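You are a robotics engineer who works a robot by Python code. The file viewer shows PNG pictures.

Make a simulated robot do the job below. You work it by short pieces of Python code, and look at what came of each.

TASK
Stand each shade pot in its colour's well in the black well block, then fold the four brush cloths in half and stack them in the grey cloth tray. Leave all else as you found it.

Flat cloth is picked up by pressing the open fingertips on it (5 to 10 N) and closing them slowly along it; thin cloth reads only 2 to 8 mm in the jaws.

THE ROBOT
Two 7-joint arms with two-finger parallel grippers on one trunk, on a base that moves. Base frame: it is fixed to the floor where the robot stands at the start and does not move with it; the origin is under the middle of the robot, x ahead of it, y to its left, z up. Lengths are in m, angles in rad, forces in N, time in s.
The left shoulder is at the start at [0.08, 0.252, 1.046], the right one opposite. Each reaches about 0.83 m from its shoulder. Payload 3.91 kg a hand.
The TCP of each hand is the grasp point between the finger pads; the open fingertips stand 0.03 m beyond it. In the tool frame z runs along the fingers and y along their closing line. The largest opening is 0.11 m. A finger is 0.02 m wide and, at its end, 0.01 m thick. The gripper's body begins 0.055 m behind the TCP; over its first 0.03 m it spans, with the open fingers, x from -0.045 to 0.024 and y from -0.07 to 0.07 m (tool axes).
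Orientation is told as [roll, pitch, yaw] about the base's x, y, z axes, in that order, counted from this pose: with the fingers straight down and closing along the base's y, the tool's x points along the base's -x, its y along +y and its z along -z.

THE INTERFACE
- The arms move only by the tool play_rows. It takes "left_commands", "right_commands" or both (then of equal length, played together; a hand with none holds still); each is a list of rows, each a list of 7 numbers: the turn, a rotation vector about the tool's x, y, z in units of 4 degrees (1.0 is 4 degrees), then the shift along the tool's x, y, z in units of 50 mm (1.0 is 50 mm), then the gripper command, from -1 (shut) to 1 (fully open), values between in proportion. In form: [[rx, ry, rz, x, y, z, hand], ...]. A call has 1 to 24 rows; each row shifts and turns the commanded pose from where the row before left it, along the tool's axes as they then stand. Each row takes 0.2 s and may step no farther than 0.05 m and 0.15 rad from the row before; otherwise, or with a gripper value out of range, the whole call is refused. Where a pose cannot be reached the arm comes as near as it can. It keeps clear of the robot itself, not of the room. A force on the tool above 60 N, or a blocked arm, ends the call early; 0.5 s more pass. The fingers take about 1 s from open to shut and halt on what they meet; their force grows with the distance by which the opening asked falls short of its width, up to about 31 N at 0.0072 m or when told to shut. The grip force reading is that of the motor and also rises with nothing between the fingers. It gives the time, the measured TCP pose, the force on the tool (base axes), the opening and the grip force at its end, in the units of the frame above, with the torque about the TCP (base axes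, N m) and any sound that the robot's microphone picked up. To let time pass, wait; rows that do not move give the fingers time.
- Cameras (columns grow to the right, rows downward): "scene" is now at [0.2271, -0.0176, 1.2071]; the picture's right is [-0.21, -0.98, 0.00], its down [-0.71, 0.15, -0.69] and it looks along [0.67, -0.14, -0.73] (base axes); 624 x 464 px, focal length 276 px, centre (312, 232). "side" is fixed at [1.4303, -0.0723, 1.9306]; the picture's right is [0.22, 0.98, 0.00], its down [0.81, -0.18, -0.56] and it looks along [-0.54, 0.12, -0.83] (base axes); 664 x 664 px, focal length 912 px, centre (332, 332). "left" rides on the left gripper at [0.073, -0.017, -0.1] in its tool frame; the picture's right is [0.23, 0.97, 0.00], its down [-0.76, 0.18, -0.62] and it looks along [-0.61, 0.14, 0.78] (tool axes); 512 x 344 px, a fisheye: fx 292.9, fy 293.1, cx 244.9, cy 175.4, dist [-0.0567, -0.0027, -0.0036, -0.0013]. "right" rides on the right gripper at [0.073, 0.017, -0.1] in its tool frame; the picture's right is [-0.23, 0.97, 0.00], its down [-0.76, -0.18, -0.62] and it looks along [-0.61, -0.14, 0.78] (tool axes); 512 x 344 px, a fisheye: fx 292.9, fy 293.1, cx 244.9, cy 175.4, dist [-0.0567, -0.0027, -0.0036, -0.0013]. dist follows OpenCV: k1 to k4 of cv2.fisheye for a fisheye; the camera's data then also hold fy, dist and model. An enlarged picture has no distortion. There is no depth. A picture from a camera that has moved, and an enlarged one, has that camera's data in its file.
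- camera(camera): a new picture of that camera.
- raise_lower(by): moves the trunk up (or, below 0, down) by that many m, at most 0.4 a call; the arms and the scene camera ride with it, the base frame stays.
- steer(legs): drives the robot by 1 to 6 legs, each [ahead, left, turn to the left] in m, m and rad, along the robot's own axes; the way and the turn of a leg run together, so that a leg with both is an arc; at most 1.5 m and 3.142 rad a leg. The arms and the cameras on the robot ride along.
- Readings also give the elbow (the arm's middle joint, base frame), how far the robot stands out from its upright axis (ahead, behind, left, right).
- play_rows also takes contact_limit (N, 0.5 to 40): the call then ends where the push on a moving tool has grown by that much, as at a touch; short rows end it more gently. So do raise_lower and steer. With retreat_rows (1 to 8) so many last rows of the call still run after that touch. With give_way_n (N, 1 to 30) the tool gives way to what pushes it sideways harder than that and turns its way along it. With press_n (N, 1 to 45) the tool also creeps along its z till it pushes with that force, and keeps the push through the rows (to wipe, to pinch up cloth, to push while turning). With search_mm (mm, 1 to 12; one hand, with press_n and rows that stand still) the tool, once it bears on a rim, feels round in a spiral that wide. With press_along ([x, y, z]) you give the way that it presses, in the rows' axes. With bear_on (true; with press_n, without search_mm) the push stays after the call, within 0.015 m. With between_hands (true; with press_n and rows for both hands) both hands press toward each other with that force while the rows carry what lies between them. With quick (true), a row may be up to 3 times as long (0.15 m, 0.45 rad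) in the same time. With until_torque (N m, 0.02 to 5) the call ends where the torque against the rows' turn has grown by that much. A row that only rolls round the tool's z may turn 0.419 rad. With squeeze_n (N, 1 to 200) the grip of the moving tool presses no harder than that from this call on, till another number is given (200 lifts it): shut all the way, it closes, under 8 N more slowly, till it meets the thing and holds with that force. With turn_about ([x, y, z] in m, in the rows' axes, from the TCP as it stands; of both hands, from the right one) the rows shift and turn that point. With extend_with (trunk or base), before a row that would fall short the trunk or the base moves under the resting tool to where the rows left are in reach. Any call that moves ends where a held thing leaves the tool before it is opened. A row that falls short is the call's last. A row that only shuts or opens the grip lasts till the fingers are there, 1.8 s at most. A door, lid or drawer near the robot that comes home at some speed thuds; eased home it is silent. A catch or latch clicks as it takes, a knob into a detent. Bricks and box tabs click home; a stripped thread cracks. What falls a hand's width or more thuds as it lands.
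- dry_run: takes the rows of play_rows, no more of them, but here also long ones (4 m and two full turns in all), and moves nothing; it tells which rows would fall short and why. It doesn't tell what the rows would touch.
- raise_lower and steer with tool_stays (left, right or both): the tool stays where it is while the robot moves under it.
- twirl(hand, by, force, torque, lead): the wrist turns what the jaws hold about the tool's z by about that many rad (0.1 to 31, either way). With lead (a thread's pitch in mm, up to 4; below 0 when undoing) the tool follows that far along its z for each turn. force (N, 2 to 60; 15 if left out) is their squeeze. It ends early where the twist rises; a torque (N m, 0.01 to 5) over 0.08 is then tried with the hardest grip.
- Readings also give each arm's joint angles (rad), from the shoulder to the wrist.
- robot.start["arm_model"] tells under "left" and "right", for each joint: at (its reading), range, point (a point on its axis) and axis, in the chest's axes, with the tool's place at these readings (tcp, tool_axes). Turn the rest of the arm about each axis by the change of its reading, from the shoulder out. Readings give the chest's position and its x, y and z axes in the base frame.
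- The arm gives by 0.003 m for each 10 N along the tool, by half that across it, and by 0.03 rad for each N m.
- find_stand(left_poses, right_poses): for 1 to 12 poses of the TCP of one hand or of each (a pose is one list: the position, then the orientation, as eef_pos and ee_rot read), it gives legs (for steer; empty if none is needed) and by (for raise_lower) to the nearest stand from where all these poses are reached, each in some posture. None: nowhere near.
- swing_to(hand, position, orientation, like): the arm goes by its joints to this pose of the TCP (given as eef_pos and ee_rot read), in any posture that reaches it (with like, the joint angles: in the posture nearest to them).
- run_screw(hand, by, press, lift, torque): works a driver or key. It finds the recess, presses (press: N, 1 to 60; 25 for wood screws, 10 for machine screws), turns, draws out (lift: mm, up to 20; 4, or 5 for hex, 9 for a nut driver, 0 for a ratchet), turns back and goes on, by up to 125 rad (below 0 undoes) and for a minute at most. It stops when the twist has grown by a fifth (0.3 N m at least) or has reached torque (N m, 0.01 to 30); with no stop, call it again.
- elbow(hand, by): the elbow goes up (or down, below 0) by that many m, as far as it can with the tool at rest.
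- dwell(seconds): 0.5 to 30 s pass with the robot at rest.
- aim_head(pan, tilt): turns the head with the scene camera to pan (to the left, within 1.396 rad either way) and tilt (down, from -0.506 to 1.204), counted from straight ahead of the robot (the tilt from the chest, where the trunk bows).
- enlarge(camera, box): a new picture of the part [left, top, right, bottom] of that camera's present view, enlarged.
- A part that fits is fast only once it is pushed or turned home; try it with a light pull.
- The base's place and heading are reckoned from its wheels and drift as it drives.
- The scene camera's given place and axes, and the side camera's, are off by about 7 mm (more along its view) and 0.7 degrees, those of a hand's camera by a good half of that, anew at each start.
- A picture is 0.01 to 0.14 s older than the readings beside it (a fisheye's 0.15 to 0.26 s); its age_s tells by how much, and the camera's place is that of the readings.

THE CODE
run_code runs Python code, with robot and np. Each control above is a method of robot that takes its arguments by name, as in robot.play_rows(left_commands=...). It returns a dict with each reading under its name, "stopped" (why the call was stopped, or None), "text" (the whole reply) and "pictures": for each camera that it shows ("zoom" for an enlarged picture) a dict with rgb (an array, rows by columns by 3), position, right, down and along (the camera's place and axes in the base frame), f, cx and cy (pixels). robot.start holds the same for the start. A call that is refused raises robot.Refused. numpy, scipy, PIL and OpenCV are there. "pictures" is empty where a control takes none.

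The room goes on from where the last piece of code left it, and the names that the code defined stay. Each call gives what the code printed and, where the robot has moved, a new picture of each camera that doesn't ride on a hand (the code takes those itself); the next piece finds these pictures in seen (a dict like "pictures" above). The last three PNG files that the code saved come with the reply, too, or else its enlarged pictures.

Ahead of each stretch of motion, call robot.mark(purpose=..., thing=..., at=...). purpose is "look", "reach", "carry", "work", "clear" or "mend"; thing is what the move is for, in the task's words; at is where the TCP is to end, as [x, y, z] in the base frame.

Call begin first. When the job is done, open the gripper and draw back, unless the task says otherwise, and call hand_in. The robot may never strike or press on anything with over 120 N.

Request:
begin()

```text
The code runs in /workdir/runs/start0.
time_s: 0.0
left_eef_pos: [0.4332, 0.1562, 1.0151]
left_ee_rot: [0.0, -0.002, 0.0]
left_wrist_force: [0.0, 0.0, 0.0]
left_wrist_torque: [0.0, 0.0, 0.0]
left_gripper_width: 0.1099
left_gripper_force: 0.1
left_joint angles: [2.573, 0.698, -1.569, 1.99, -1.162, 1.686, -1.827]
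left_elbow: [0.33, 0.4431, 1.1579]
right_eef_pos: [0.3798, -0.2087, 1.0147]
right_ee_rot: [0.007, 0.005, -0.002]
right_wrist_force: [0.0, 0.0, 0.0]
right_wrist_torque: [0.0, 0.0, 0.0]
right_gripper_width: 0.1099
right_gripper_force: 0.0
right_joint angles: [2.627, 0.915, -1.56, 2.204, -1.096, 1.7, -1.813]
right_elbow: [0.281, -0.497, 1.15]
trunk travel left (down, up): [-0.307, 0.207]
robot x, y, heading: [0.0003, -0.0025, -0.003]
stands out: [0.48, 0.32, 0.5, 0.56]
chest position: [0.0626, 0.0, 1.0566]
chest axes: [[0.8365, 0.0, -0.5479], [0.0, 1.0, 0.0], [0.5479, 0.0, 0.8365]]
head pan, tilt: [-0.208, 0.813]
at 0 s; pictures: scene, side
```

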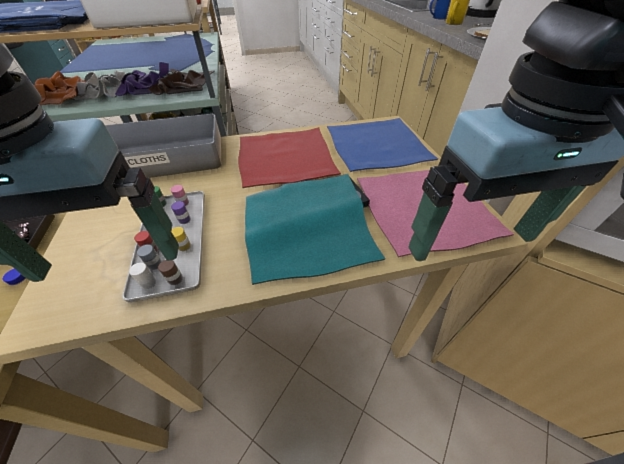

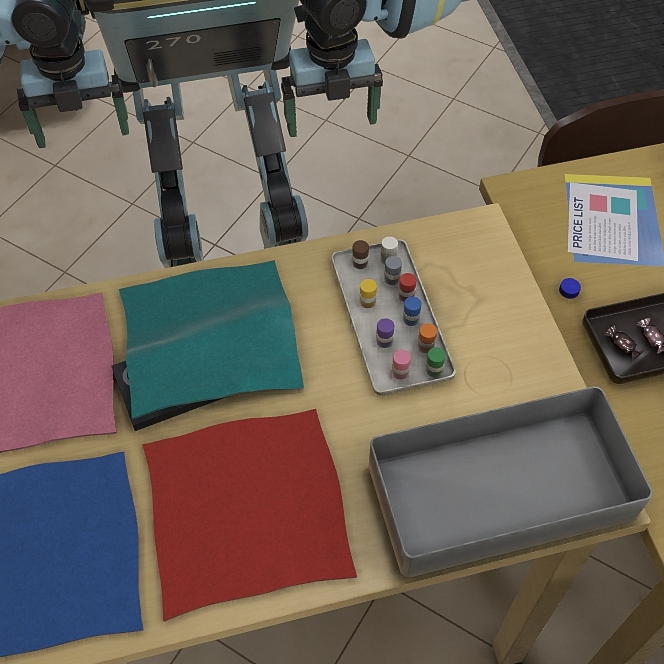

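```python
from PIL import Image
import json
print({k:v for k,v in robot.start.items() if k not in ('pictures','text')})
for k,p in robot.start['pictures'].items():
    print(k,{a:b for a,b in p.items() if a!='rgb'})
def save(p,name):
    Image.fromarray(p['rgb'] if isinstance(p,dict) else p).save(name)
z1=robot.enlarge(camera='side',box=[320,220,480,400])['pictures']['zoom']
z2=robot.enlarge(camera='side',box=[90,240,330,450])['pictures']['zoom']
z3=robot.enlarge(camera='scene',box=[230,150,400,290])['pictures']['zoom']
print({a:b for a,b in z1.items() if a!='rgb'},z1['rgb'].shape)
```

```text
{'stopped': None, 'time_s': 0.0, 'left_eef_pos': [0.4332, 0.1562, 1.0151], 'left_ee_rot': [0.0, -0.002, 0.0], 'left_wrist_force': [0.0, 0.0, 0.0], 'left_wrist_torque': [0.0, 0.0, 0.0], 'left_gripper_width': 0.1099, 'left_gripper_force': 0.1, 'left_joint angles': [2.573, 0.698, -1.569, 1.99, -1.162, 1.686, -1.827], 'left_elbow': [0.33, 0.4431, 1.1579], 'right_eef_pos': [0.3798, -0.2087, 1.0147], 'right_ee_rot': [0.007, 0.005, -0.002], 'right_wrist_force': [0.0, 0.0, 0.0], 'right_wrist_torque': [0.0, 0.0, 0.0], 'right_gripper_width': 0.1099, 'right_gripper_force': 0.0, 'right_joint angles': [2.627, 0.915, -1.56, 2.204, -1.096, 1.7, -1.813], 'right_elbow': [0.281, -0.497, 1.15], 'trunk travel left (down, up)': [-0.307, 0.207], 'robot x, y, heading': [0.0003, -0.0025, -0.003], 'stands out': [0.48, 0.32, 0.5, 0.56], 'chest position': [0.0626, 0.0, 1.0566], 'chest axes': [[0.8365, 0.0, -0.5479], [0.0, 1.0, 0.0], [0.5479, 0.0, 0.8365]], 'head pan, tilt': [-0.208, 0.813], 'arm_model': {'left': {'at': [2.57296, 0.69883, -1.56853, 1.98968, -1.16309, 1.68599, -1.82701], 'range': [[-1.15192, 2.96706], [-0.40143, 2.56563], [-2.56563, 2.56563], [0.03491, 2.51327], [-2.86234, 2.86234], [-2.00713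, 2.00713], [-3.00197, 3.00197]], 'point': [[0.02, 0.182, 0.0], [0.02, 0.252, 0.0], [0.0612, 0.3162, 0.0644], [0.1675, 0.4431, 0.231], [0.1975, 0.357, 0.2783], [0.2282, 0.1562, 0.3272], [0.2584, 0.1562, 0.2812]], 'axis': [[0.0, -1.0, 0.0], [-0.8427, 0.0, 0.5385], [-0.4122, -0.6434, -0.6451], [0.8434, -0.0017, -0.5372], [-0.1471, 0.961, -0.234], [0.8088, 0.253, 0.5309], [-0.5487, -0.0001, 0.836]], 'slides': [False, False, False, False, False, False, False], 'tcp': [0.3325, 0.1562, 0.1683], 'tool_axes': [[-0.836, 0.0004, -0.5487], [0.0003, 1.0, 0.0003], [0.5487, 0.0001, -0.836]]}, 'right': {'at': [2.6269, 0.91385, -1.5598, 2.2047, -1.09589, 1.6996, -1.8134], 'range': [[-1.15192, 2.96706], [-0.40143, 2.56563], [-2.56563, 2.56563], [0.03491, 2.51327], [-2.86234, 2.86234], [-2.00713, 2.00713], [-3.00197, 3.00197]], 'point': [[0.02, -0.182, 0.0], [0.02, -0.252, 0.0], [0.05, -0.3311, 0.0531], [0.1315, -0.4972, 0.1977], [0.1581, -0.411, 0.247], [0.1849, -0.2103, 0.2982], [0.2148, -0.2099, 0.252]], 'axis': [[0.0, -1.0, 0.0], [0.8704, 0.0, -0.4923], [0.3006, -0.7919, 0.5315], [-0.8747, -0.0067, 0.4847], [0.1283, 0.961, 0.2449], [-0.8157, 0.2428, -0.5251], [0.543, 0.0078, -0.8397]], 'slides': [False, False, False, False, False, False, False], 'tcp': [0.2881, -0.2088, 0.1386], 'tool_axes': [[-0.8398, 0.0026, -0.543], [-0.0021, 1.0, 0.008], [0.543, 0.0078, -0.8397]]}}}
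scene {'position': array([ 0.2271, -0.0176,  1.2071]), 'right': array([-0.2055, -0.9787,  0.    ]), 'down': array([-0.7111,  0.1493, -0.6871]), 'along': array([ 0.6724, -0.1412, -0.7266]), 'f': 275.6, 'cx': 312.0, 'cy': 232.0, 'age_s': 0.027}
right {'position': array([ 0.3072, -0.191 ,  1.1166]), 'right': array([0.2305, 0.973 , 0.0061]), 'down': array([ 0.7642, -0.1848,  0.618 ]), 'along': array([ 0.6024, -0.1378, -0.7862]), 'f': 292.9, 'cx': 244.9, 'cy': 175.4, 'fy': 293.1, 'dist': array([-0.0567, -0.0027, -0.0036, -0.0013]), 'model': 'fisheye', 'age_s': 0.175}
left {'position': array([0.3622, 0.1379, 1.1137]), 'right': array([-2.262e-01,  9.740e-01, -8.000e-04]), 'down': array([0.7608, 0.1772, 0.6244]), 'along': array([ 0.6083,  0.1407, -0.7811]), 'f': 292.9, 'cx': 244.9, 'cy': 175.4, 'fy': 293.1, 'dist': array([-0.0567, -0.0027, -0.0036, -0.0013]), 'model': 'fisheye', 'age_s': 0.179}
side {'position': array([ 1.4303, -0.0723,  1.9306]), 'right': array([0.2213, 0.9752, 0.    ]), 'down': array([ 0.8099, -0.1838, -0.557 ]), 'along': array([-0.5432,  0.1233, -0.8305]), 'f': 912.2, 'cx': 332.0, 'cy': 332.0, 'age_s': 0.02}
{'position': array([ 1.4303, -0.0723,  1.9306]), 'right': array([0.2213, 0.9752, 0.    ]), 'down': array([ 0.8099, -0.1838, -0.557 ]), 'along': array([-0.5432,  0.1233, -0.8305]), 'f': 3364.9, 'cx': 81.2, 'cy': 413.2, 'age_s': 0.02} (664, 664, 3)
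at 0 s; pictures: 002_zoom.png, 003_zoom.png, 004_zoom.png
```

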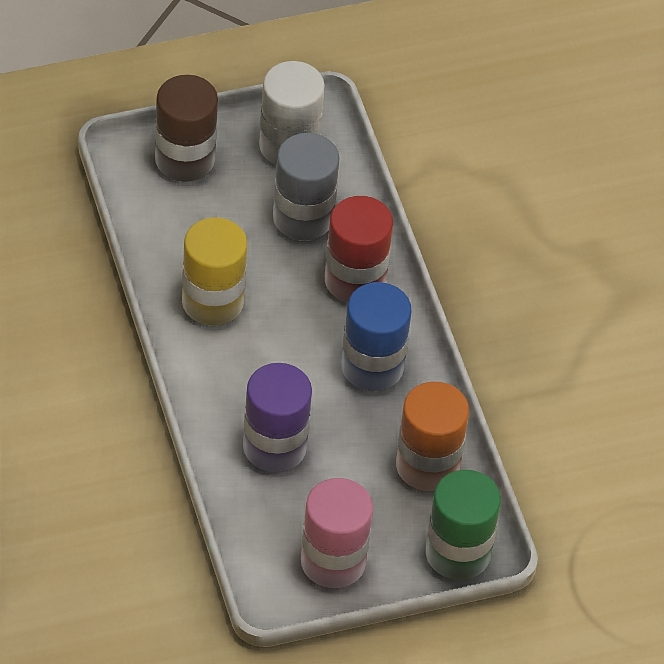

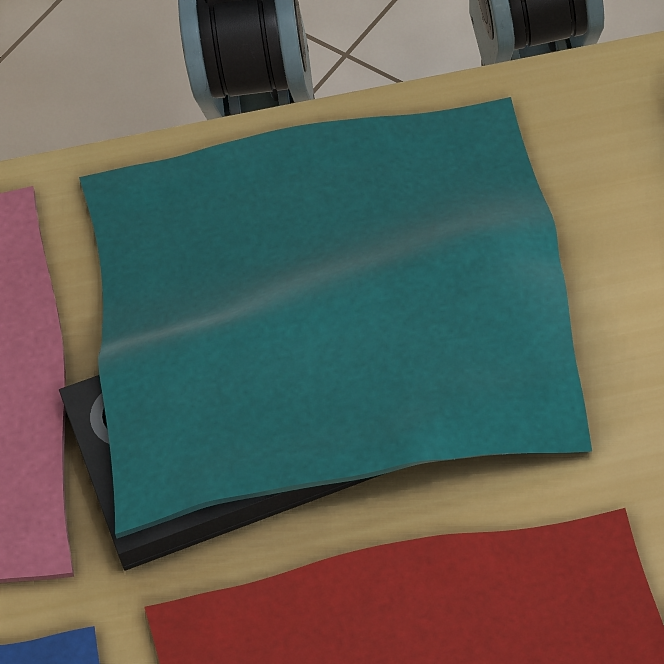

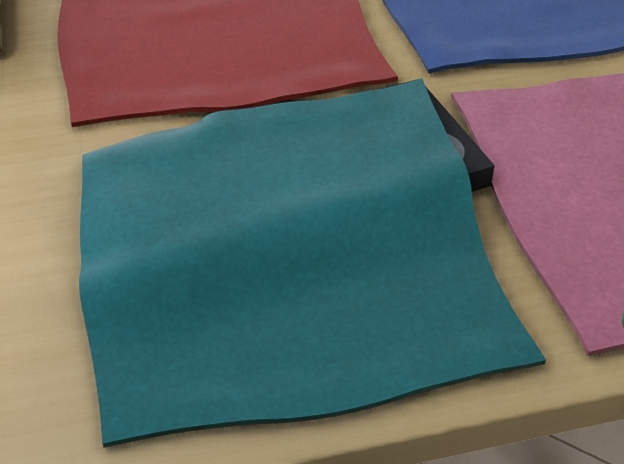

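```python
import cv2
from scipy.spatial.transform import Rotation as Rot
np.set_printoptions(precision=4,suppress=True)
def ray(p,u,v):
    if p.get('model')=='fisheye':
        K=np.array([[p['f'],0,p['cx']],[0,p['fy'],p['cy']],[0,0,1.]])
        xy=cv2.fisheye.undistortPoints(np.array([[[u,v]]],float),K,np.array(p['dist'],float))[0,0]
    else:
        xy=np.array([(u-p['cx'])/p['f'],(v-p['cy'])/p['f']])
    d=np.array(p['along'])+xy[0]*np.array(p['right'])+xy[1]*np.array(p['down'])
    return np.array(p['position']),d/np.linalg.norm(d)
def onz(p,u,v,z):
    o,d=ray(p,u,v); return o+d*(z-o[2])/d[2]
def tri(*obs):
    A=np.zeros((3,3));b=np.zeros(3);rs=[]
    for p,u,v in obs:
        o,d=ray(p,u,v);M=np.eye(3)-np.outer(d,d);A+=M;b+=M@o;rs.append((o,M))
    X=np.linalg.solve(A,b)
    return X,[round(float(np.linalg.norm(M@(X-o))),4) for o,M in rs]
def proj(p,X):
    d=np.array(X,float)-np.array(p['position'])
    c=np.array([d@np.array(p['right']),d@np.array(p['down']),d@np.array(p['along'])])
    if p.get('model')=='fisheye':
        K=np.array([[p['f'],0,p['cx']],[0,p['fy'],p['cy']],[0,0,1.]])
        return cv2.fisheye.distortPoints((c[:2]/c[2]).reshape(1,1,2),K,np.array(p['dist'],float))[0,0]
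    return np.array([p['cx']+p['f']*c[0]/c[2],p['cy']+p['f']*c[1]/c[2]])
def cam(c): return robot.camera(camera=c)['pictures'][c]
def zoom(c,box): return robot.enlarge(camera=c,box=[int(b) for b in box])['pictures']['zoom']
L0=cam('left');R0=cam('right')
S0=robot.start['pictures']['scene'];D0=robot.start['pictures']['side']
Image.fromarray(L0['rgb']).resize((1024,688),Image.LANCZOS).save('l.png')
Image.fromarray(R0['rgb']).resize((1024,688),Image.LANCZOS).save('r.png')
z4=zoom('scene',[100,170,240,310]);save(z4,'z4.png')
print('teal corners')
for a,b in [((104,446),(512,98)),((545,363),(80,177)),((423,80),(116,535)),((83,155),(591,451)),((493,167),(59,389))]:
    print(tri((z3,*a),(z2,*b)))
```

```text
teal corners
(array([0.5198, 0.0365, 0.7757]), [0.004, 0.004])
(array([ 0.521 , -0.2169,  0.78  ]), [0.0078, 0.0078])
(array([ 0.7725, -0.2172,  0.8067]), [0.0076, 0.0076])
(array([0.7666, 0.0339, 0.7832]), [0.0021, 0.0021])
(array([ 0.6739, -0.238 ,  0.7995]), [0.0072, 0.0072])
at 0 s; pictures: l.png, r.png, z4.png
```

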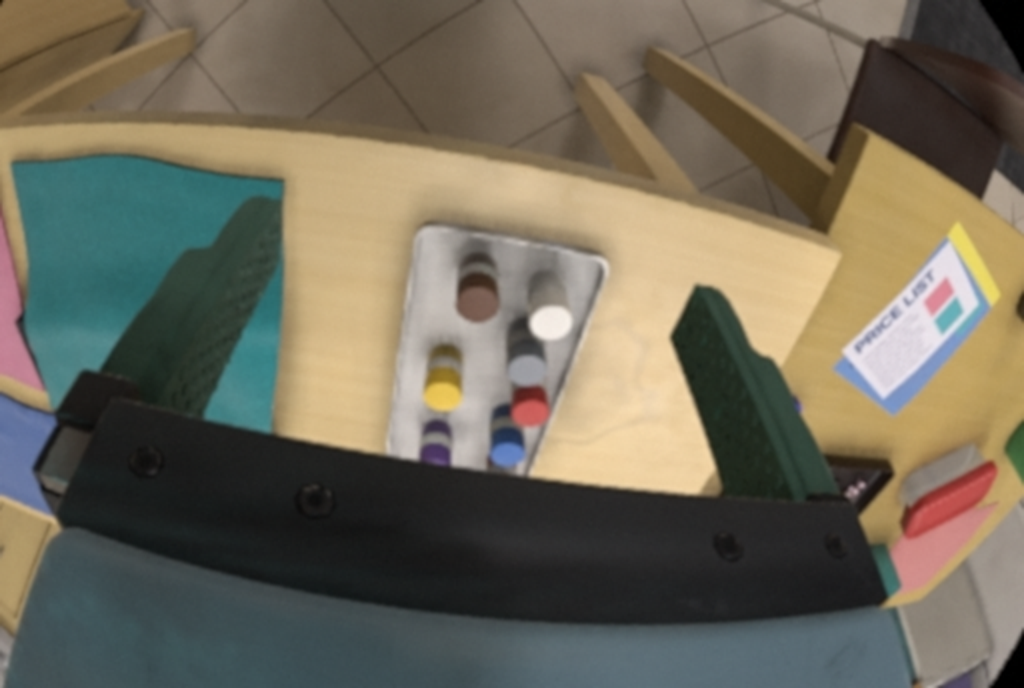

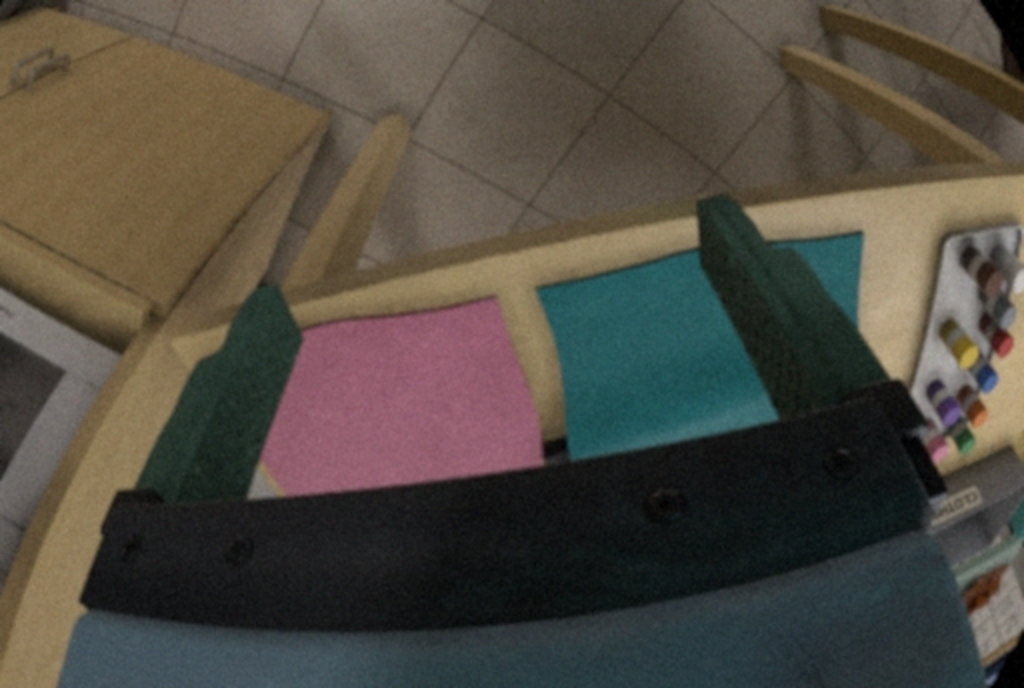

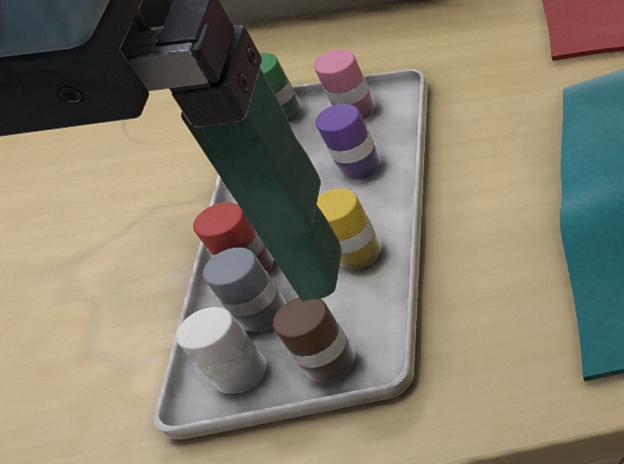

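```python
z5=zoom('side',[0,280,380,660]);save(z5,'z5.png')
z6=zoom('side',[350,350,664,664]);save(z6,'z6.png')
z7=zoom('scene',[220,100,540,300]);save(z7,'z7.png')
```

```text
at 0 s; pictures: z5.png, z6.png, z7.png
```

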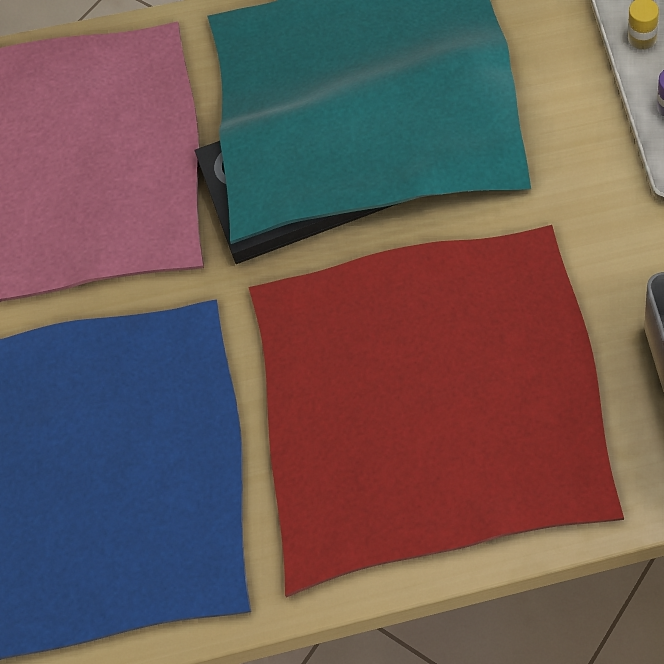

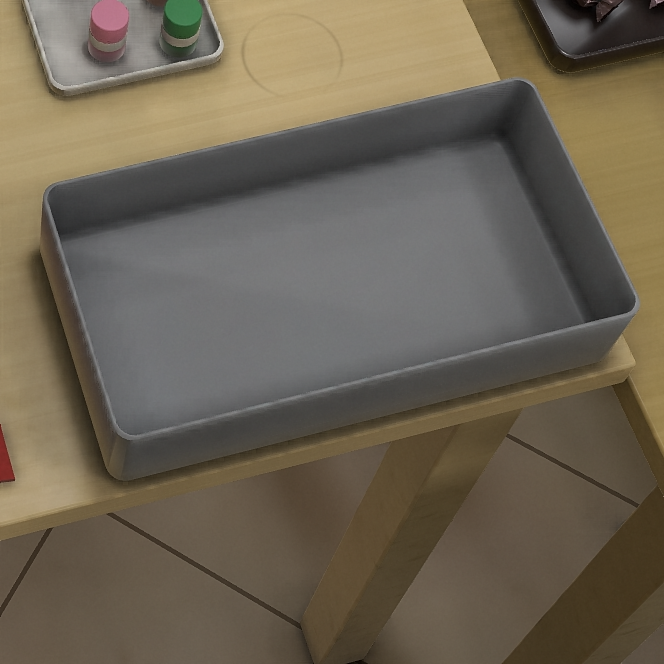

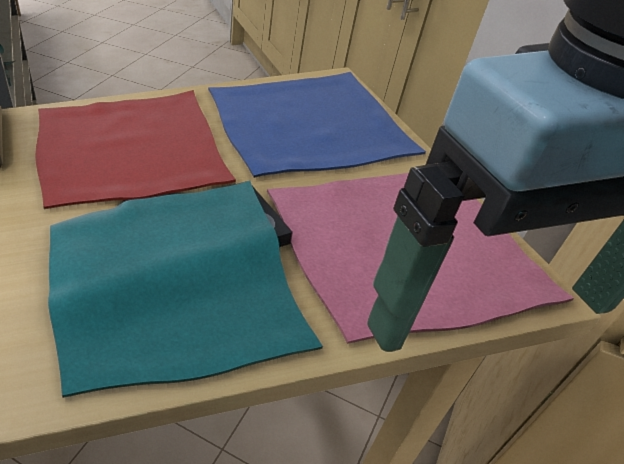

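```python
z8=zoom('scene',[80,90,260,220]);save(z8,'z8.png')
z9=zoom('side',[270,20,400,150]);save(z9,'z9.png')
z10=zoom('side',[10,30,140,160]);save(z10,'z10.png')
```

```text
at 0 s; pictures: z8.png, z9.png, z10.png
```

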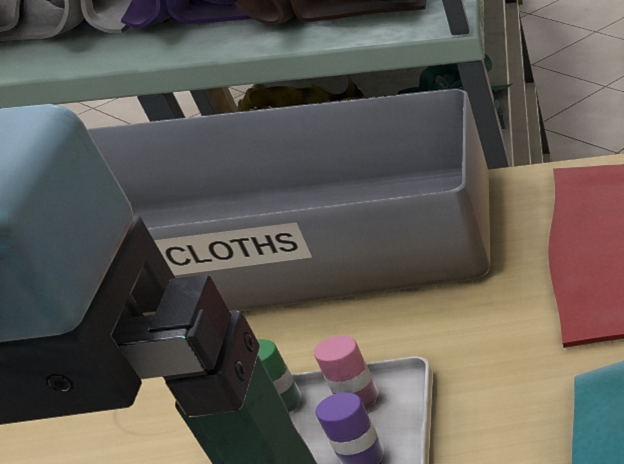

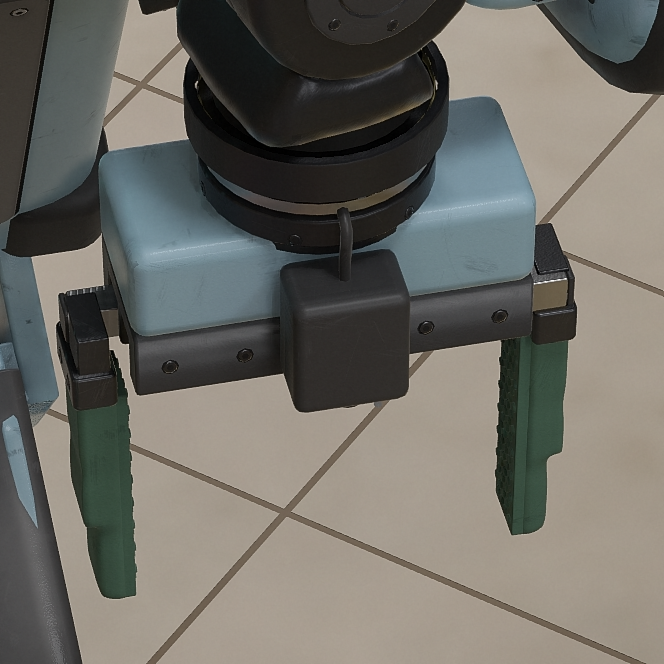

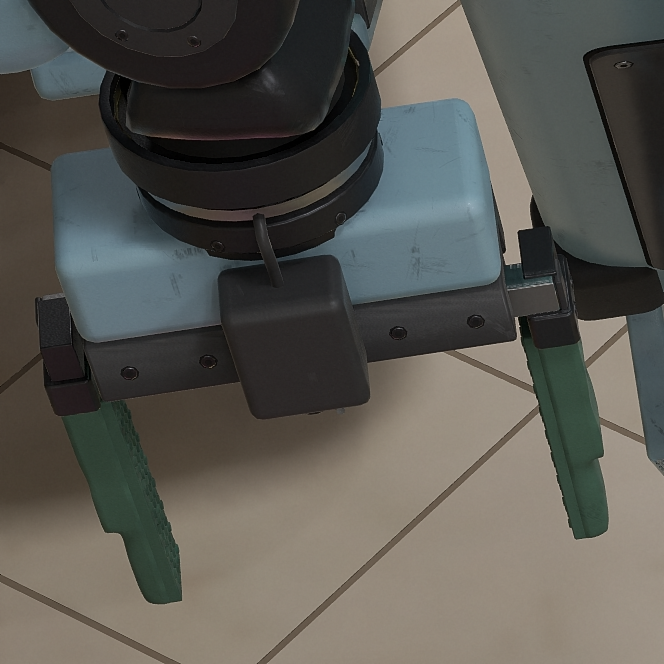

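```python
from scipy.optimize import least_squares
def half(u,v): return (u+0.5)/2-0.5,(v+0.5)/2-0.5
obs={
 'tealNL':[('S',z3,104,444),('D',z2,512,98),('L',L0,*half(284,181)),('R',R0,*half(863,233))],
 'tealNR':[('S',z3,545,361),('D',z2,80,177),('L',L0,*half(13,162)),('R',R0,*half(537,289))],
 'tealFR':[('S',z3,423,80),('D',z2,116,533)],
 'tealFL':[('S',z3,83,155),('D',z2,591,451)],
 'blkNR':[('S',z3,493,167),('D',z2,59,389)],
 'redNL':[('S',z3,72,123),('D',z2,626,508)],
 'redNR':[('S',z3,397,78),('D',z2,145,606)],
 'redFL':[('S',z7,39,105),('D',z5,623,518)],
 'redFR':[('S',z7,193,91),('D',z5,286,595)],
 'blueNL':[('S',z3,429,69),('D',z2,95,627)],
 'blueFL':[('S',z7,208,87),('D',z5,250,611)],
 'pinkFL':[('S',z3,452,93),('D',z2,73,573)],
 'pinkNL':[('S',z3,589,352),('D',z2,34,187),('R',R0,*half(496,299))],
 'brown':[('S',z4,299,317),('D',z1,187,96),('L',L0,*half(478,301)),('R',R0,*half(990,277))],
 'white':[('S',z4,204,328),('D',z1,293,84),('L',L0,*half(551,322))],
 'grey':[('S',z4,230,265),('D',z1,309,156),('L',L0,*half(527,371))],
 'red':[('S',z4,219,218),('D',z1,361,220),('L',L0,*half(531,410)),('R',R0,*half(1003,345))],
 'yellow':[('D',z1,216,241),('L',L0,*half(443,395)),('R',R0,*half(967,354))],
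 'purple':[('S',z4,338,117),('D',z1,279,387)],
 'pink':[('S',z4,335,61),('D',z1,339,503)],
 'blue':[('D',z1,379,306),('L',L0,*half(507,454))],
}
# known points: finger tips (end face middle)
known=[('S',z4,319,293,[0.4332,0.1562-0.060,0.9851]),('D',z9,120,592,[0.4332+.004,0.1562-0.060,0.9851]),('D',z9,527,528,[0.4332+.004,0.1562+0.060,0.9851]),
       ('S',z7,388,346,[0.3798,-0.2087+0.060,0.9851]),('D',z10,165,598,[0.3798+.004,-0.2087-0.060,0.9847]),('D',z10,591,533,[0.3798+.004,-0.2087+0.060,0.9851])]
for c,p,u,v,X in known: print(c,proj(p,X),u,v)
def adj(p,q):
    R=Rot.from_rotvec(q[3:]).as_matrix()
    B=np.array([p['right'],p['down'],p['along']]).T
    B2=B@R
    r=dict(p);r['position']=np.array(p['position'])+B@q[:3];r['right'],r['down'],r['along']=B2.T
    return r
names=list(obs);cams='SDLR'
X0=np.array([tri(*[(p,u,v) for c,p,u,v in obs[n]])[0] for n in names])
flat=[n for n in names if n[:4] in('redN','redF','blue','pink') and n not in('blue','pink')]+['tealNL','tealNR']
pots=['brown','white','grey','red','yellow','purple','pink','blue']
sig={'S':[.005,.005,.008,.008,.008,.008],'D':[.005,.005,.008,.008,.008,.008],'L':[.004]*3+[.005]*3,'R':[.004]*3+[.005]*3}
def res(x):
    Q={c:x[6*i:6*i+6] for i,c in enumerate(cams)};X=x[26:].reshape(-1,3);r=[]
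    for n,Xn in zip(names,X):
        for c,p,u,v in obs[n]:
            s={'S':1.5,'D':1.5,'L':0.8,'R':0.8}[c]
            r+=list((proj(adj(p,Q[c]),Xn)-[u,v])/s)
        if n in flat: r.append((Xn[2]-x[24])/0.001)
        if n in pots: r.append((Xn[2]-x[25])/0.0005)
    for c,p,u,v,Xk in known:
        dist=np.linalg.norm(np.array(Xk)-p['position'])
        r+=list((proj(adj(p,Q[c]),Xk)-[u,v])/(p['f']*0.004/dist))
    for c in cams: r+=list(Q[c]/sig[c])
    return np.array(r)
sol=least_squares(res,np.r_[np.zeros(24),0.78,0.82,X0.ravel()])
Q={c:sol.x[6*i:6*i+6] for i,c in enumerate(cams)}
print(sol.cost,len(sol.fun),sol.x[24:26]);print(Q)
P=dict(zip(names,sol.x[26:].reshape(-1,3)))
for n in names: print(n,P[n],[np.round(proj(adj(p,Q[c]),P[n])-[u,v],1) for c,p,u,v in obs[n]])
```

```text
S [287.8045 279.4277] 319 293
D [124.6846 524.8647] 120 592
D [527.5894 460.9462] 527 528
S [363.7909 340.7756] 388 346
D [162.2996 545.4185] 165 598
D [583.8319 478.9327] 591 533
20.525954997950862 162 [0.793  0.8351]
{'S': array([-0.0087, -0.0037,  0.0037, -0.0097, -0.0048,  0.0025]), 'D': array([ 0.001 , -0.0012,  0.0006,  0.0104, -0.0013,  0.0009]), 'L': array([ 0.0002,  0.0014, -0.0038, -0.0014, -0.001 ,  0.0018]), 'R': array([-0.0006,  0.0014, -0.0024, -0.0001,  0.0025, -0.0021])}
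tealNL [0.5119 0.0415 0.7929] [array([-1.2, -1.2]), array([-0.7, -0.2]), array([0., 0.]), array([-0.6, -0.8])]
tealNR [ 0.5141 -0.2066  0.7929] [array([-0.1,  0.2]), array([ 0.7, -0.1]), array([-0.2, -0.3]), array([-0.4,  0.5])]
tealFR [ 0.7605 -0.2077  0.813 ] [array([-0.2,  0. ]), array([-0.1, -0. ])]
tealFL [0.7538 0.0393 0.7914] [array([ 3.1, -0.3]), array([ 2.3, -0.6])]
blkNR [ 0.664  -0.2285  0.8073] [array([ 1.2, -0.2]), array([1. , 0.2])]
redNL [0.7919 0.0483 0.7924] [array([-0.9, -0.6]), array([-0.7, -0.2])]
redNR [ 0.7939 -0.1998  0.793 ] [array([ 0.8, -0.1]), array([0.5, 0. ])]
redFL [1.0446 0.0464 0.7936] [array([-0.2,  1.9]), array([-0.1,  0.5])]
redFR [ 1.0454 -0.2003  0.7929] [array([ 0.4, -0.1]), array([ 0.2, -0. ])]
blueNL [ 0.8   -0.226  0.793] [array([-0.8,  0.2]), array([-0.5, -0. ])]
blueFL [ 1.0512 -0.2265  0.7931] [array([0.3, 0.5]), array([0.1, 0.1])]
pinkFL [ 0.7668 -0.234   0.7929] [array([-0.6,  0. ]), array([-0.4, -0.1])]
pinkNL [ 0.5151 -0.2335  0.7929] [array([-0.4,  0.1]), array([-1. , -0.1]), array([ 0.4, -0.1])]
brown [0.5472 0.1731 0.835 ] [array([0.7, 1.3]), array([ 0.1, -0.3]), array([-0. ,  0.2]), array([0.8, 1.2])]
white [0.551  0.2186 0.8351] [array([ 0.5, -0.5]), array([ 0.6, -0.2]), array([ 0. , -0.4])]
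grey [0.5909 0.2145 0.8353] [array([-0.8, -0.1]), array([-0.4,  0.9]), array([ 0. , -0.6])]
red [0.6274 0.2269 0.8349] [array([-0.3,  0.5]), array([-0.3, -0.2]), array([-0.3,  1.2]), array([ 0.2, -0.7])]
yellow [0.6249 0.1662 0.8351] [array([ 0., -0.]), array([-0. ,  0.1]), array([-0. , -0.1])]
purple [0.7012 0.1728 0.8351] [array([-0.4,  0.1]), array([-0.3,  0.2])]
pink [0.7593 0.1815 0.8351] [array([-0.7, -0.1]), array([-0.4,  0.1])]
blue [0.6717 0.2222 0.8352] [array([-0.3,  0.4]), array([ 0.4, -0.2])]
at 0 s; pictures: none, as the robot has not moved
```

```python
def fix(p,c): return adj(p,Q[c])
z11=zoom('side',[90,0,370,280]);save(z11,'z11.png')
ZT=0.790
D=fix(D0,'D');S=fix(S0,'S')
print('table edge',[onz(fix(z2,'D'),*a,ZT) for a in[(0,160),(664,32)]],onz(D,498,204,ZT),onz(fix(z6,'D'),634,362,ZT),onz(fix(z6,'D'),0,527,ZT),onz(fix(z5,'D'),170,660,ZT))
print('table R',onz(fix(z7,'S'),600,313,ZT),onz(fix(z7,'S'),350,67,ZT))
print('tray rim',tri((fix(z8,'S'),462,188),(fix(z6,'D'),48,187)),tri((fix(z8,'S'),464,91),(fix(z6,'D'),122,436)))
for a in [(48,187),(122,436),(527,81),(637,311)]: print(onz(fix(z6,'D'),*a,0.86))
for a in [(62,238),(497,131),(586,322)]: print('floor',onz(fix(z6,'D'),*a,0.793))
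print('block',[onz(fix(z2,'D'),*a,ZT) for a in[(125,570),(378,478)]],[onz(fix(z2,'D'),*a,0.808) for a in[(59,389),(99,376),(120,555)]])
print('pink R',onz(fix(z7,'S'),572,297,0.793),'blue R',onz(fix(z7,'S'),425,151,0.793),onz(fix(z7,'S'),351,72,0.793))
for z in (0.05,0.1,0.3,0.5,0.7): print(z,onz(D,178,240,z),onz(D,283,218,z))
print(robot.find_stand(left_poses=[[0.76,0.2,0.83,0,0,0],[0.55,0.2,0.83,0,0,0],[0.7,-0.2,0.85,0,0,0]])['text'])
print(robot.find_stand(left_poses=[[1.0,0.4,0.83,0,0,0],[1.0,0.4,1.0,0,0,0]],right_poses=[[1.0,0.2,0.83,0,0,0],[1.0,0.2,1.0,0,0,0]])['text'])
print(robot.find_stand(left_poses=[[0.92,0.03,0.82,0,0,0]],right_poses=[[0.92,-0.18,0.82,0,0,0]])['text'])
```

```text
table edge [array([ 0.4894, -0.2506,  0.79  ]), array([0.4807, 0.139 , 0.79  ])] [0.4737 0.4295 0.79  ] [1.0564 0.4442 0.79  ] [1.0699 0.032  0.79  ] [ 1.0715 -0.285   0.79  ]
table R [ 0.4981 -0.5011  0.79  ] [ 1.0779 -0.4862  0.79  ]
tray rim (array([0.8917, 0.1031, 0.8622]), [0.0011, 0.0011]) (array([1.056 , 0.1065, 0.86  ]), [0.0, 0.0])
[0.8904 0.1045 0.86  ]
[1.056  0.1065 0.86  ]
[0.8846 0.4248 0.86  ]
[1.0495 0.4277 0.86  ]
floor [0.8949 0.1152 0.793 ]
floor [0.8828 0.4211 0.793 ]
floor [1.0256 0.4243 0.793 ]
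block [array([ 0.7693, -0.2081,  0.79  ]), array([ 0.7443, -0.0736,  0.79  ])] [array([ 0.6642, -0.2288,  0.808 ]), array([ 0.6608, -0.2075,  0.808 ]), array([ 0.7706, -0.2075,  0.808 ])]
pink R [ 0.5213 -0.4851  0.793 ] blue R [ 0.805  -0.4757  0.793 ] [ 1.0537 -0.4765  0.793 ]
0.05 [-0.2139 -0.1255  0.05  ] [-0.228   0.1646  0.05  ]
0.1 [-0.1702 -0.1241  0.1   ] [-0.184   0.1583  0.1   ]
0.3 [ 0.0046 -0.1183  0.3   ] [-0.0077  0.1333  0.3   ]
0.5 [ 0.1793 -0.1125  0.5   ] [0.1685 0.1082 0.5   ]
0.7 [ 0.354  -0.1067  0.7   ] [0.3447 0.0831 0.7   ]
legs: [[0.225, -0.15, 0.0]]
by: 0.0
legs: None
by: None
legs: [[0.375, -0.075, 0.0]]
by: 0.0
at 0 s; pictures: scene, side, z11.png
```

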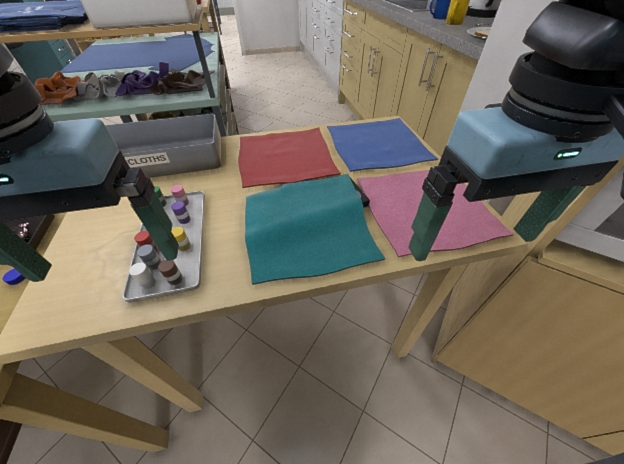

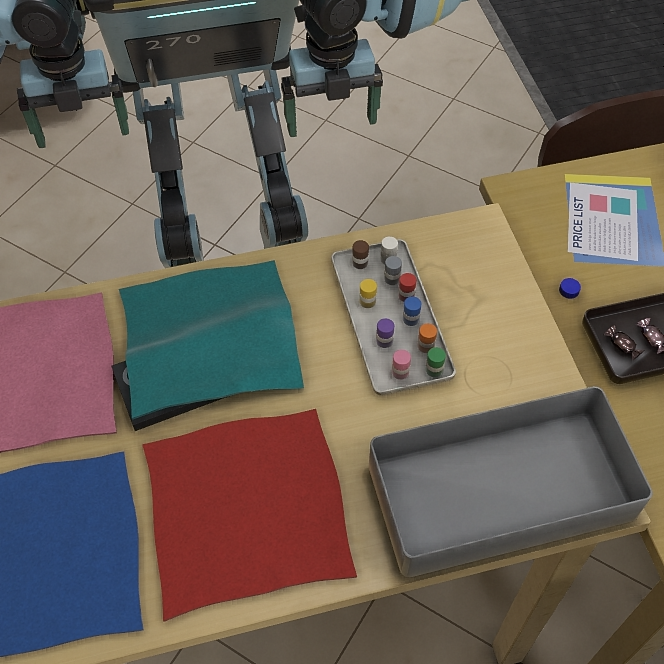

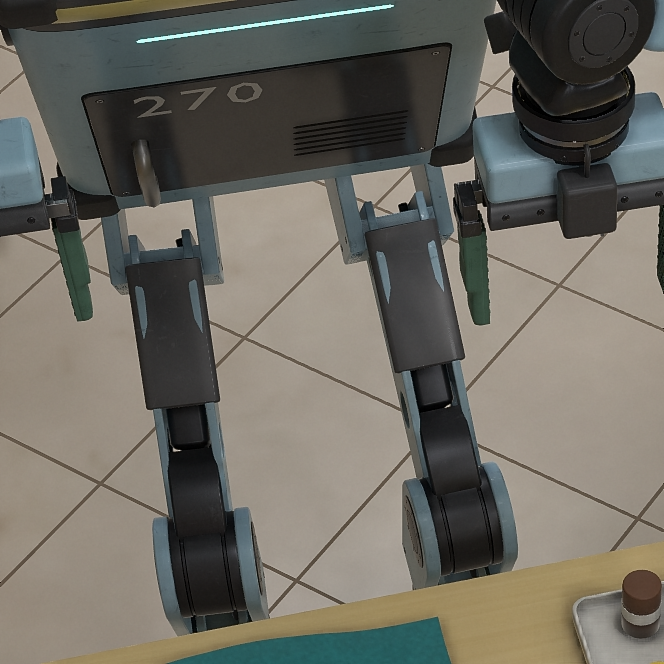

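```python
AM=robot.start['arm_model']
CH_R=np.array(robot.start['chest axes']).T; CH_P=np.array(robot.start['chest position'])
R00=np.diag([-1.,1.,-1.])
def Rrpy(r,p,y): return Rot.from_euler('xyz',[r,p,y]).as_matrix()@R00
def rpy(R): return Rot.from_matrix(R@R00.T).as_euler('xyz')
def fk(h,q,base=(0,0,0),dz=0):
    m=AM[h];R=np.eye(3);t=np.zeros(3);pts=[]
    for i in range(7):
        a=np.array(m['axis'][i]);a=a/np.linalg.norm(a);p=np.array(m['point'][i])
        pts.append(R@p+t)
        Ri=Rot.from_rotvec(a*(q[i]-m['at'][i])).as_matrix()
        t=R@(p-Ri@p)+t;R=R@Ri
    Rb=Rot.from_euler('z',base[2]).as_matrix();tb=np.array([base[0],base[1],dz])
    f=lambda x:Rb@(CH_R@x+CH_P)+tb
    return f(R@np.array(m['tcp'])+t),Rb@CH_R@R@np.array(m['tool_axes']).T,[f(p) for p in pts]
def ik(h,pos,R,q0,base=(0,0,0),dz=0,w=0.002):
    rg=np.array(AM[h]['range']);q0=np.clip(q0,rg[:,0]+.03,rg[:,1]-.03)
    def r(q):
        p,Rq,pts=fk(h,q,base,dz)
        return np.r_[p-pos,0.2*Rot.from_matrix(Rq@R.T).as_rotvec(),w*(q-q0)]
    s=least_squares(r,q0,bounds=(rg[:,0]+.02,rg[:,1]-.02))
    return s.x,np.linalg.norm(s.fun[:6]),fk(h,s.x,base,dz)[2][3]
qL=np.array(AM['left']['at']);qR=np.array(AM['right']['at'])
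print(fk('left',qL)[:2],fk('right',qR)[:2])
def track(h,q,poses,base,dz=0):
    p0,R0_,_=fk(h,q,base,dz)
    for pos,R in poses:
        rv=Rot.from_matrix(R@R0_.T).as_rotvec()
        for s in np.linspace(0,1,6)[1:]:
            q,e,el=ik(h,p0+s*(np.array(pos)-p0),Rot.from_rotvec(rv*s).as_matrix()@R0_,q,base,dz)
        print(h,np.round(pos,2),np.round(rpy(R),2),'err %.4f'%e,np.round(q,2),np.round(el,2));p0=np.array(pos);R0_=R
    return q
Ry=lambda a:Rot.from_euler('y',a).as_matrix()
for yaw in(0,np.pi/2,-np.pi/2):
    track('left',qL,[([0.53,0.02,0.82],Rrpy(0,0,yaw)),([0.7,0.02,0.82],Rrpy(0,0,yaw)),([0.75,0.02,0.82],Ry(-0.26)@Rrpy(0,0,yaw))],(0.1,-0.08,0))
for yaw in(0,np.pi/2,-np.pi/2):
    track('right',qR,[([0.53,-0.18,0.82],Rrpy(0,0,yaw)),([0.7,-0.18,0.82],Rrpy(0,0,yaw))],(0.1,-0.08,0))
for x in (0.85,0.9,0.92,0.95,0.97,1.0):
    print(x,robot.find_stand(left_poses=[[x,0.37,0.83,0,0,1.57]],right_poses=[[x,0.16,0.83,0,0,-1.57]])['text'].replace('\n',' '))
```

```text
(array([0.4329, 0.1562, 1.0152]), array([[-0.9999,  0.0004,  0.0009],
       [ 0.0004,  1.    ,  0.0001],
       [-0.0009,  0.0001, -0.9999]])) (array([ 0.3795, -0.2088,  1.0147]), array([[-1.    ,  0.0026, -0.0059],
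       [ 0.0026,  1.    ,  0.0078],
       [ 0.0059,  0.0078, -0.9999]]))
left [0.53 0.02 0.82] [0. 0. 0.] err 0.0000 [ 2.25  0.54 -1.8   2.05 -1.57  1.38 -1.64] [0.48 0.32 1.07]
left [0.7  0.02 0.82] [0. 0. 0.] err 0.0000 [ 2.2   0.33 -1.76  1.31 -1.48  1.42 -2.17] [0.5  0.25 1.05]
left [0.75 0.02 0.82] [ 0.   -0.26  0.  ] err 0.0000 [ 2.21  0.33 -1.8   1.31 -1.69  1.24 -2.12] [0.5  0.25 1.06]
left [0.53 0.02 0.82] [0.   0.   1.57] err 0.0000 [ 2.33  0.52 -1.88  2.05 -1.53  1.3  -0.07] [0.48 0.31 1.09]
left [0.7  0.02 0.82] [0.   0.   1.57] err 0.0000 [ 2.24  0.32 -1.84  1.31 -1.42  1.37 -0.61] [0.5  0.25 1.07]
left [0.75 0.02 0.82] [-0.26  0.    1.57] err 0.0000 [ 2.26  0.31 -1.88  1.31 -1.63  1.19 -0.55] [0.5  0.25 1.07]
left [0.53 0.02 0.82] [ 0.    0.   -1.57] err 0.0291 [ 2.53  0.42 -2.11  2.14 -1.57  1.1  -2.98] [0.48 0.29 1.15]
left [0.7  0.02 0.82] [ 0.    0.   -1.57] err 0.0908 [ 2.71  0.12 -2.55  1.78 -1.58  0.59 -2.98] [0.47 0.2  1.2 ]
left [0.75 0.02 0.82] [ 0.26  0.   -1.57] err 0.0635 [ 2.65  0.11 -2.55  1.63 -1.72  0.58 -2.98] [0.48 0.19 1.18]
right [ 0.53 -0.18  0.82] [0. 0. 0.] err 0.0000 [ 2.26  0.54 -1.8   2.05 -1.57  1.37 -1.64] [ 0.48 -0.48  1.07]
right [ 0.7  -0.18  0.82] [0. 0. 0.] err 0.0000 [ 2.2   0.33 -1.77  1.31 -1.48  1.41 -2.17] [ 0.5  -0.41  1.06]
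right [ 0.53 -0.18  0.82] [0.   0.   1.57] err 0.0291 [ 2.53  0.42 -2.11  2.14 -1.57  1.1  -2.98] [ 0.48 -0.45  1.15]
right [ 0.7  -0.18  0.82] [0.   0.   1.57] err 0.0908 [ 2.71  0.12 -2.55  1.78 -1.58  0.59 -2.98] [ 0.47 -0.36  1.2 ]
right [ 0.53 -0.18  0.82] [ 0.    0.   -1.57] err 0.0000 [ 2.33  0.52 -1.88  2.05 -1.53  1.3  -0.07] [ 0.48 -0.47  1.09]
right [ 0.7  -0.18  0.82] [ 0.    0.   -1.57] err 0.0000 [ 2.24  0.32 -1.84  1.31 -1.42  1.37 -0.61] [ 0.5  -0.41  1.07]
0.85 legs: [[0.375, 0.0, 0.0], [0.0, 0.0, 0.262]] by: 0.0
0.9 legs: [[0.375, 0.075, 0.0], [0.0, 0.0, 0.262]] by: 0.0
0.92 legs: [[0.375, 0.075, 0.0], [0.0, 0.0, 0.262]] by: 0.0
0.95 legs: [[0.375, 0.075, 0.0], [0.0, 0.0, 0.262]] by: 0.0
0.97 legs: [[0.45, 0.0, 0.0], [0.0, 0.0, 0.262]] by: 0.1
1.0 legs: [[0.45, 0.0, 0.0], [0.0, 0.0, 0.262]] by: 0.1
at 0 s; pictures: scene, side
```

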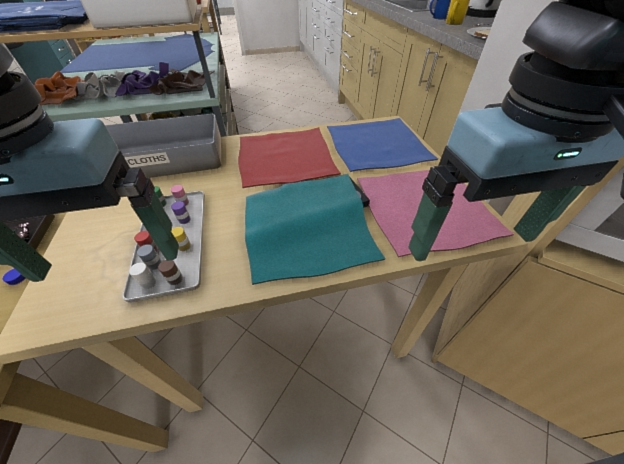

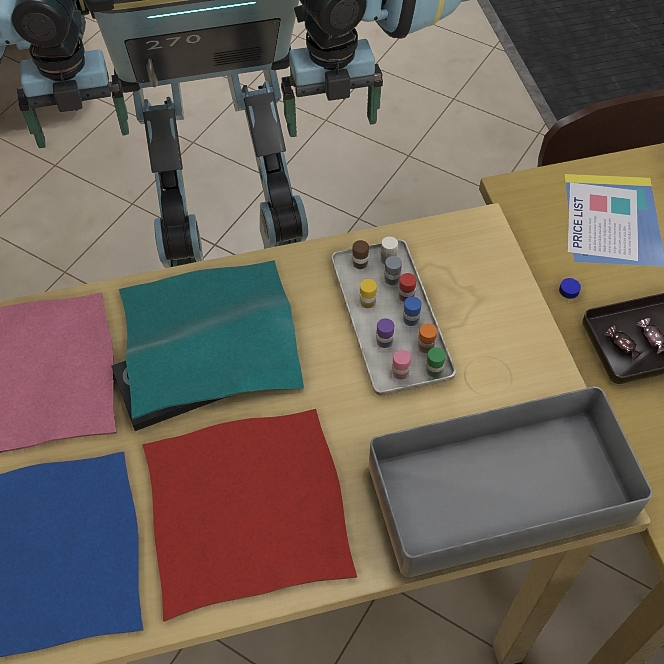

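```python
from scipy.interpolate import PchipInterpolator, CubicSpline
ST=dict(robot.start)
def upd(r):
    global ST
    ST.update({k:v for k,v in r.items() if k not in('pictures',)})
    return r
def pose(h): return np.array(ST[h+'_eef_pos']),Rrpy(*ST[h+'_ee_rot'])
GR={'left':0.11,'right':0.11}
def g2c(w): return float(np.clip(w/0.055-1,-1,1))
def dense(h,wps,start=None,n=400):
    p0,R0_=start if start is not None else pose(h)
    Ps=[p0]+[np.array(w[0],float) for w in wps]
    Rs=[R0_];Gs=[GR[h]]
    for w in wps:
        Rs.append(w[1] if len(w)>1 and w[1] is not None else Rs[-1]);Gs.append(w[2] if len(w)>2 and w[2] is not None else Gs[-1])
    return np.array(Ps),np.array([Rot.from_matrix(R@R0_.T).as_rotvec() for R in Rs]),np.array(Gs),R0_
def plan(W,step=0.04,rstep=0.125,ease=True,nmin=1,starts=None):
    Dn={h:dense(h,w,None if starts is None else starts[h]) for h,w in W.items()}
    seg=np.max([np.maximum(np.linalg.norm(np.diff(P_,axis=0),axis=1)/step,np.linalg.norm(np.diff(V,axis=0),axis=1)/rstep) for P_,V,G,R in Dn.values()],axis=0)+1e-3
    T=np.r_[0,np.cumsum(seg)];tt=np.linspace(0,T[-1],600)
    F={h:[PchipInterpolator(T,a) for a in d[:3]] for h,d in Dn.items()}
    ds=np.max([np.maximum(np.linalg.norm(np.diff(f[0](tt),axis=0),axis=1)/step,np.linalg.norm(np.diff(f[1](tt),axis=0),axis=1)/rstep) for f in F.values()],axis=0)+1e-7
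    s=np.r_[0,np.cumsum(ds)]
    n=max(nmin,int(np.ceil(s[-1]+(1.2 if ease else 0))))
    wgt=np.ones(n)
    if ease and n>=3: wgt[0]=0.5;wgt[-1]=0.35
    ts=np.interp(np.cumsum(wgt)/wgt.sum()*s[-1],s,tt)
    out={}
    for h,f in F.items():
        p,R=Dn[h][0][0],Dn[h][3];rows=[]
        for t in ts:
            p2=f[0](t);R2=Rot.from_rotvec(f[1](t)).as_matrix()@Dn[h][3]
            rows.append([float(x) for x in np.r_[Rot.from_matrix(R.T@R2).as_rotvec()/np.radians(4),R.T@(p2-p)/0.05,g2c(f[2](t))]]);p,R=p2,R2
        out[h+'_commands']=rows
    return out
def brief(r):
    s='t=%.1f stop=%s base=%s'%(r['time_s'],r['stopped'],r.get('robot x, y, heading'))
    for h in('left','right'):
        s+='\n %s %s %s F%s w=%.4f g=%.1f'%(h[0],r[h+'_eef_pos'],r[h+'_ee_rot'],r[h+'_wrist_force'],r[h+'_gripper_width'],r[h+'_gripper_force'])
    extra=[l for l in r['text'].split('\n') if not any(l.startswith(k) for k in('time_s','left_','right_','trunk travel','robot x','stands out','chest ','head pan'))]
    if extra: s+='\n | '+' | '.join(extra)
    print(s)
def go(left=None,right=None,step=0.04,rstep=0.125,ease=True,nmin=1,quiet=False,**kw):
    W={h:w for h,w in(('left',left),('right',right)) if w is not None}
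    rows=plan(W,step,rstep,ease,nmin)
    n=len(next(iter(rows.values())));assert n<=24,n
    r=upd(robot.play_rows(**rows,**kw))
    for h,w in W.items():
        for x in w:
            if len(x)>2 and x[2] is not None: GR[h]=x[2]
    if not quiet: brief(r)
    return r
def dry(left=None,right=None,step=0.04,rstep=0.125):
    W={h:w for h,w in(('left',left),('right',right)) if w is not None}
    rows=plan(W,step,rstep);print(len(next(iter(rows.values()))),'rows:',robot.dry_run(**rows)['text'][:900])
def projN(p,X):
    d=X-np.array(p['position']);c=np.stack([d@np.array(p['right']),d@np.array(p['down']),d@np.array(p['along'])],-1)
    x=c[...,0]/c[...,2];y=c[...,1]/c[...,2]
    if p.get('model')=='fisheye':
        r=np.hypot(c[...,0],c[...,1]);th=np.arctan2(r,c[...,2]);k=p['dist']
        td=th*(1+k[0]*th**2+k[1]*th**4+k[2]*th**6+k[3]*th**8)
        return p['cx']+p['f']*td*c[...,0]/r,p['cy']+p['fy']*td*c[...,1]/r
    return p['cx']+p['f']*x,p['cy']+p['f']*y
def ortho(p,z,xr,yr,res=0.001,grid=0.05,name=None):
    xs=np.arange(xr[1],xr[0],-res);ys=np.arange(yr[1],yr[0],-res)
    X=np.stack(list(np.meshgrid(xs,ys,indexing='ij'))+[np.full((len(xs),len(ys)),z)],-1)
    u,v=projN(p,X)
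    im=cv2.remap(np.ascontiguousarray(p['rgb']),u.astype('f4'),v.astype('f4'),cv2.INTER_CUBIC)
    raw=im.copy()
    if grid:
        ov=im.copy()
        for x in np.arange(np.ceil(xr[0]/grid)*grid,xr[1],grid):
            r=int(round((xr[1]-x)/res));cv2.line(ov,(0,r),(im.shape[1],r),(255,255,255),1);cv2.putText(im,'%.2f'%x,(2,r-2),0,0.4,(255,255,0),1);cv2.putText(ov,'%.2f'%x,(2,r-2),0,0.4,(255,255,0),1)
        for y in np.arange(np.ceil(yr[0]/grid)*grid,yr[1],grid):
            c=int(round((yr[1]-y)/res));cv2.line(ov,(c,0),(c,im.shape[0]),(255,255,255),1);cv2.putText(im,'%.2f'%y,(c+2,12),0,0.4,(255,255,0),1);cv2.putText(ov,'%.2f'%y,(c+2,12),0,0.4,(255,255,0),1)
        im=cv2.addWeighted(im,0.7,ov,0.3,0)
    if name: save(im,name)
    return raw
ortho(D,0.793,(0.45,1.1),(-0.52,0.48),name='o.png')
RL=Rrpy(0,0,np.pi/2);RR=Rrpy(0,0,-np.pi/2)
dry(left=[([0.53,0.04,0.93],Rrpy(0,0,1.25),0.055),([0.547,0.023,0.86],RL,0.05)],right=[([0.525,-0.195,0.93],Rrpy(0,0,-1.25),0.055),([0.549,-0.189,0.86],RR,0.05)])
```

```text
14 rows: every row is in reach
at 0 s; pictures: scene, side, o.png
```

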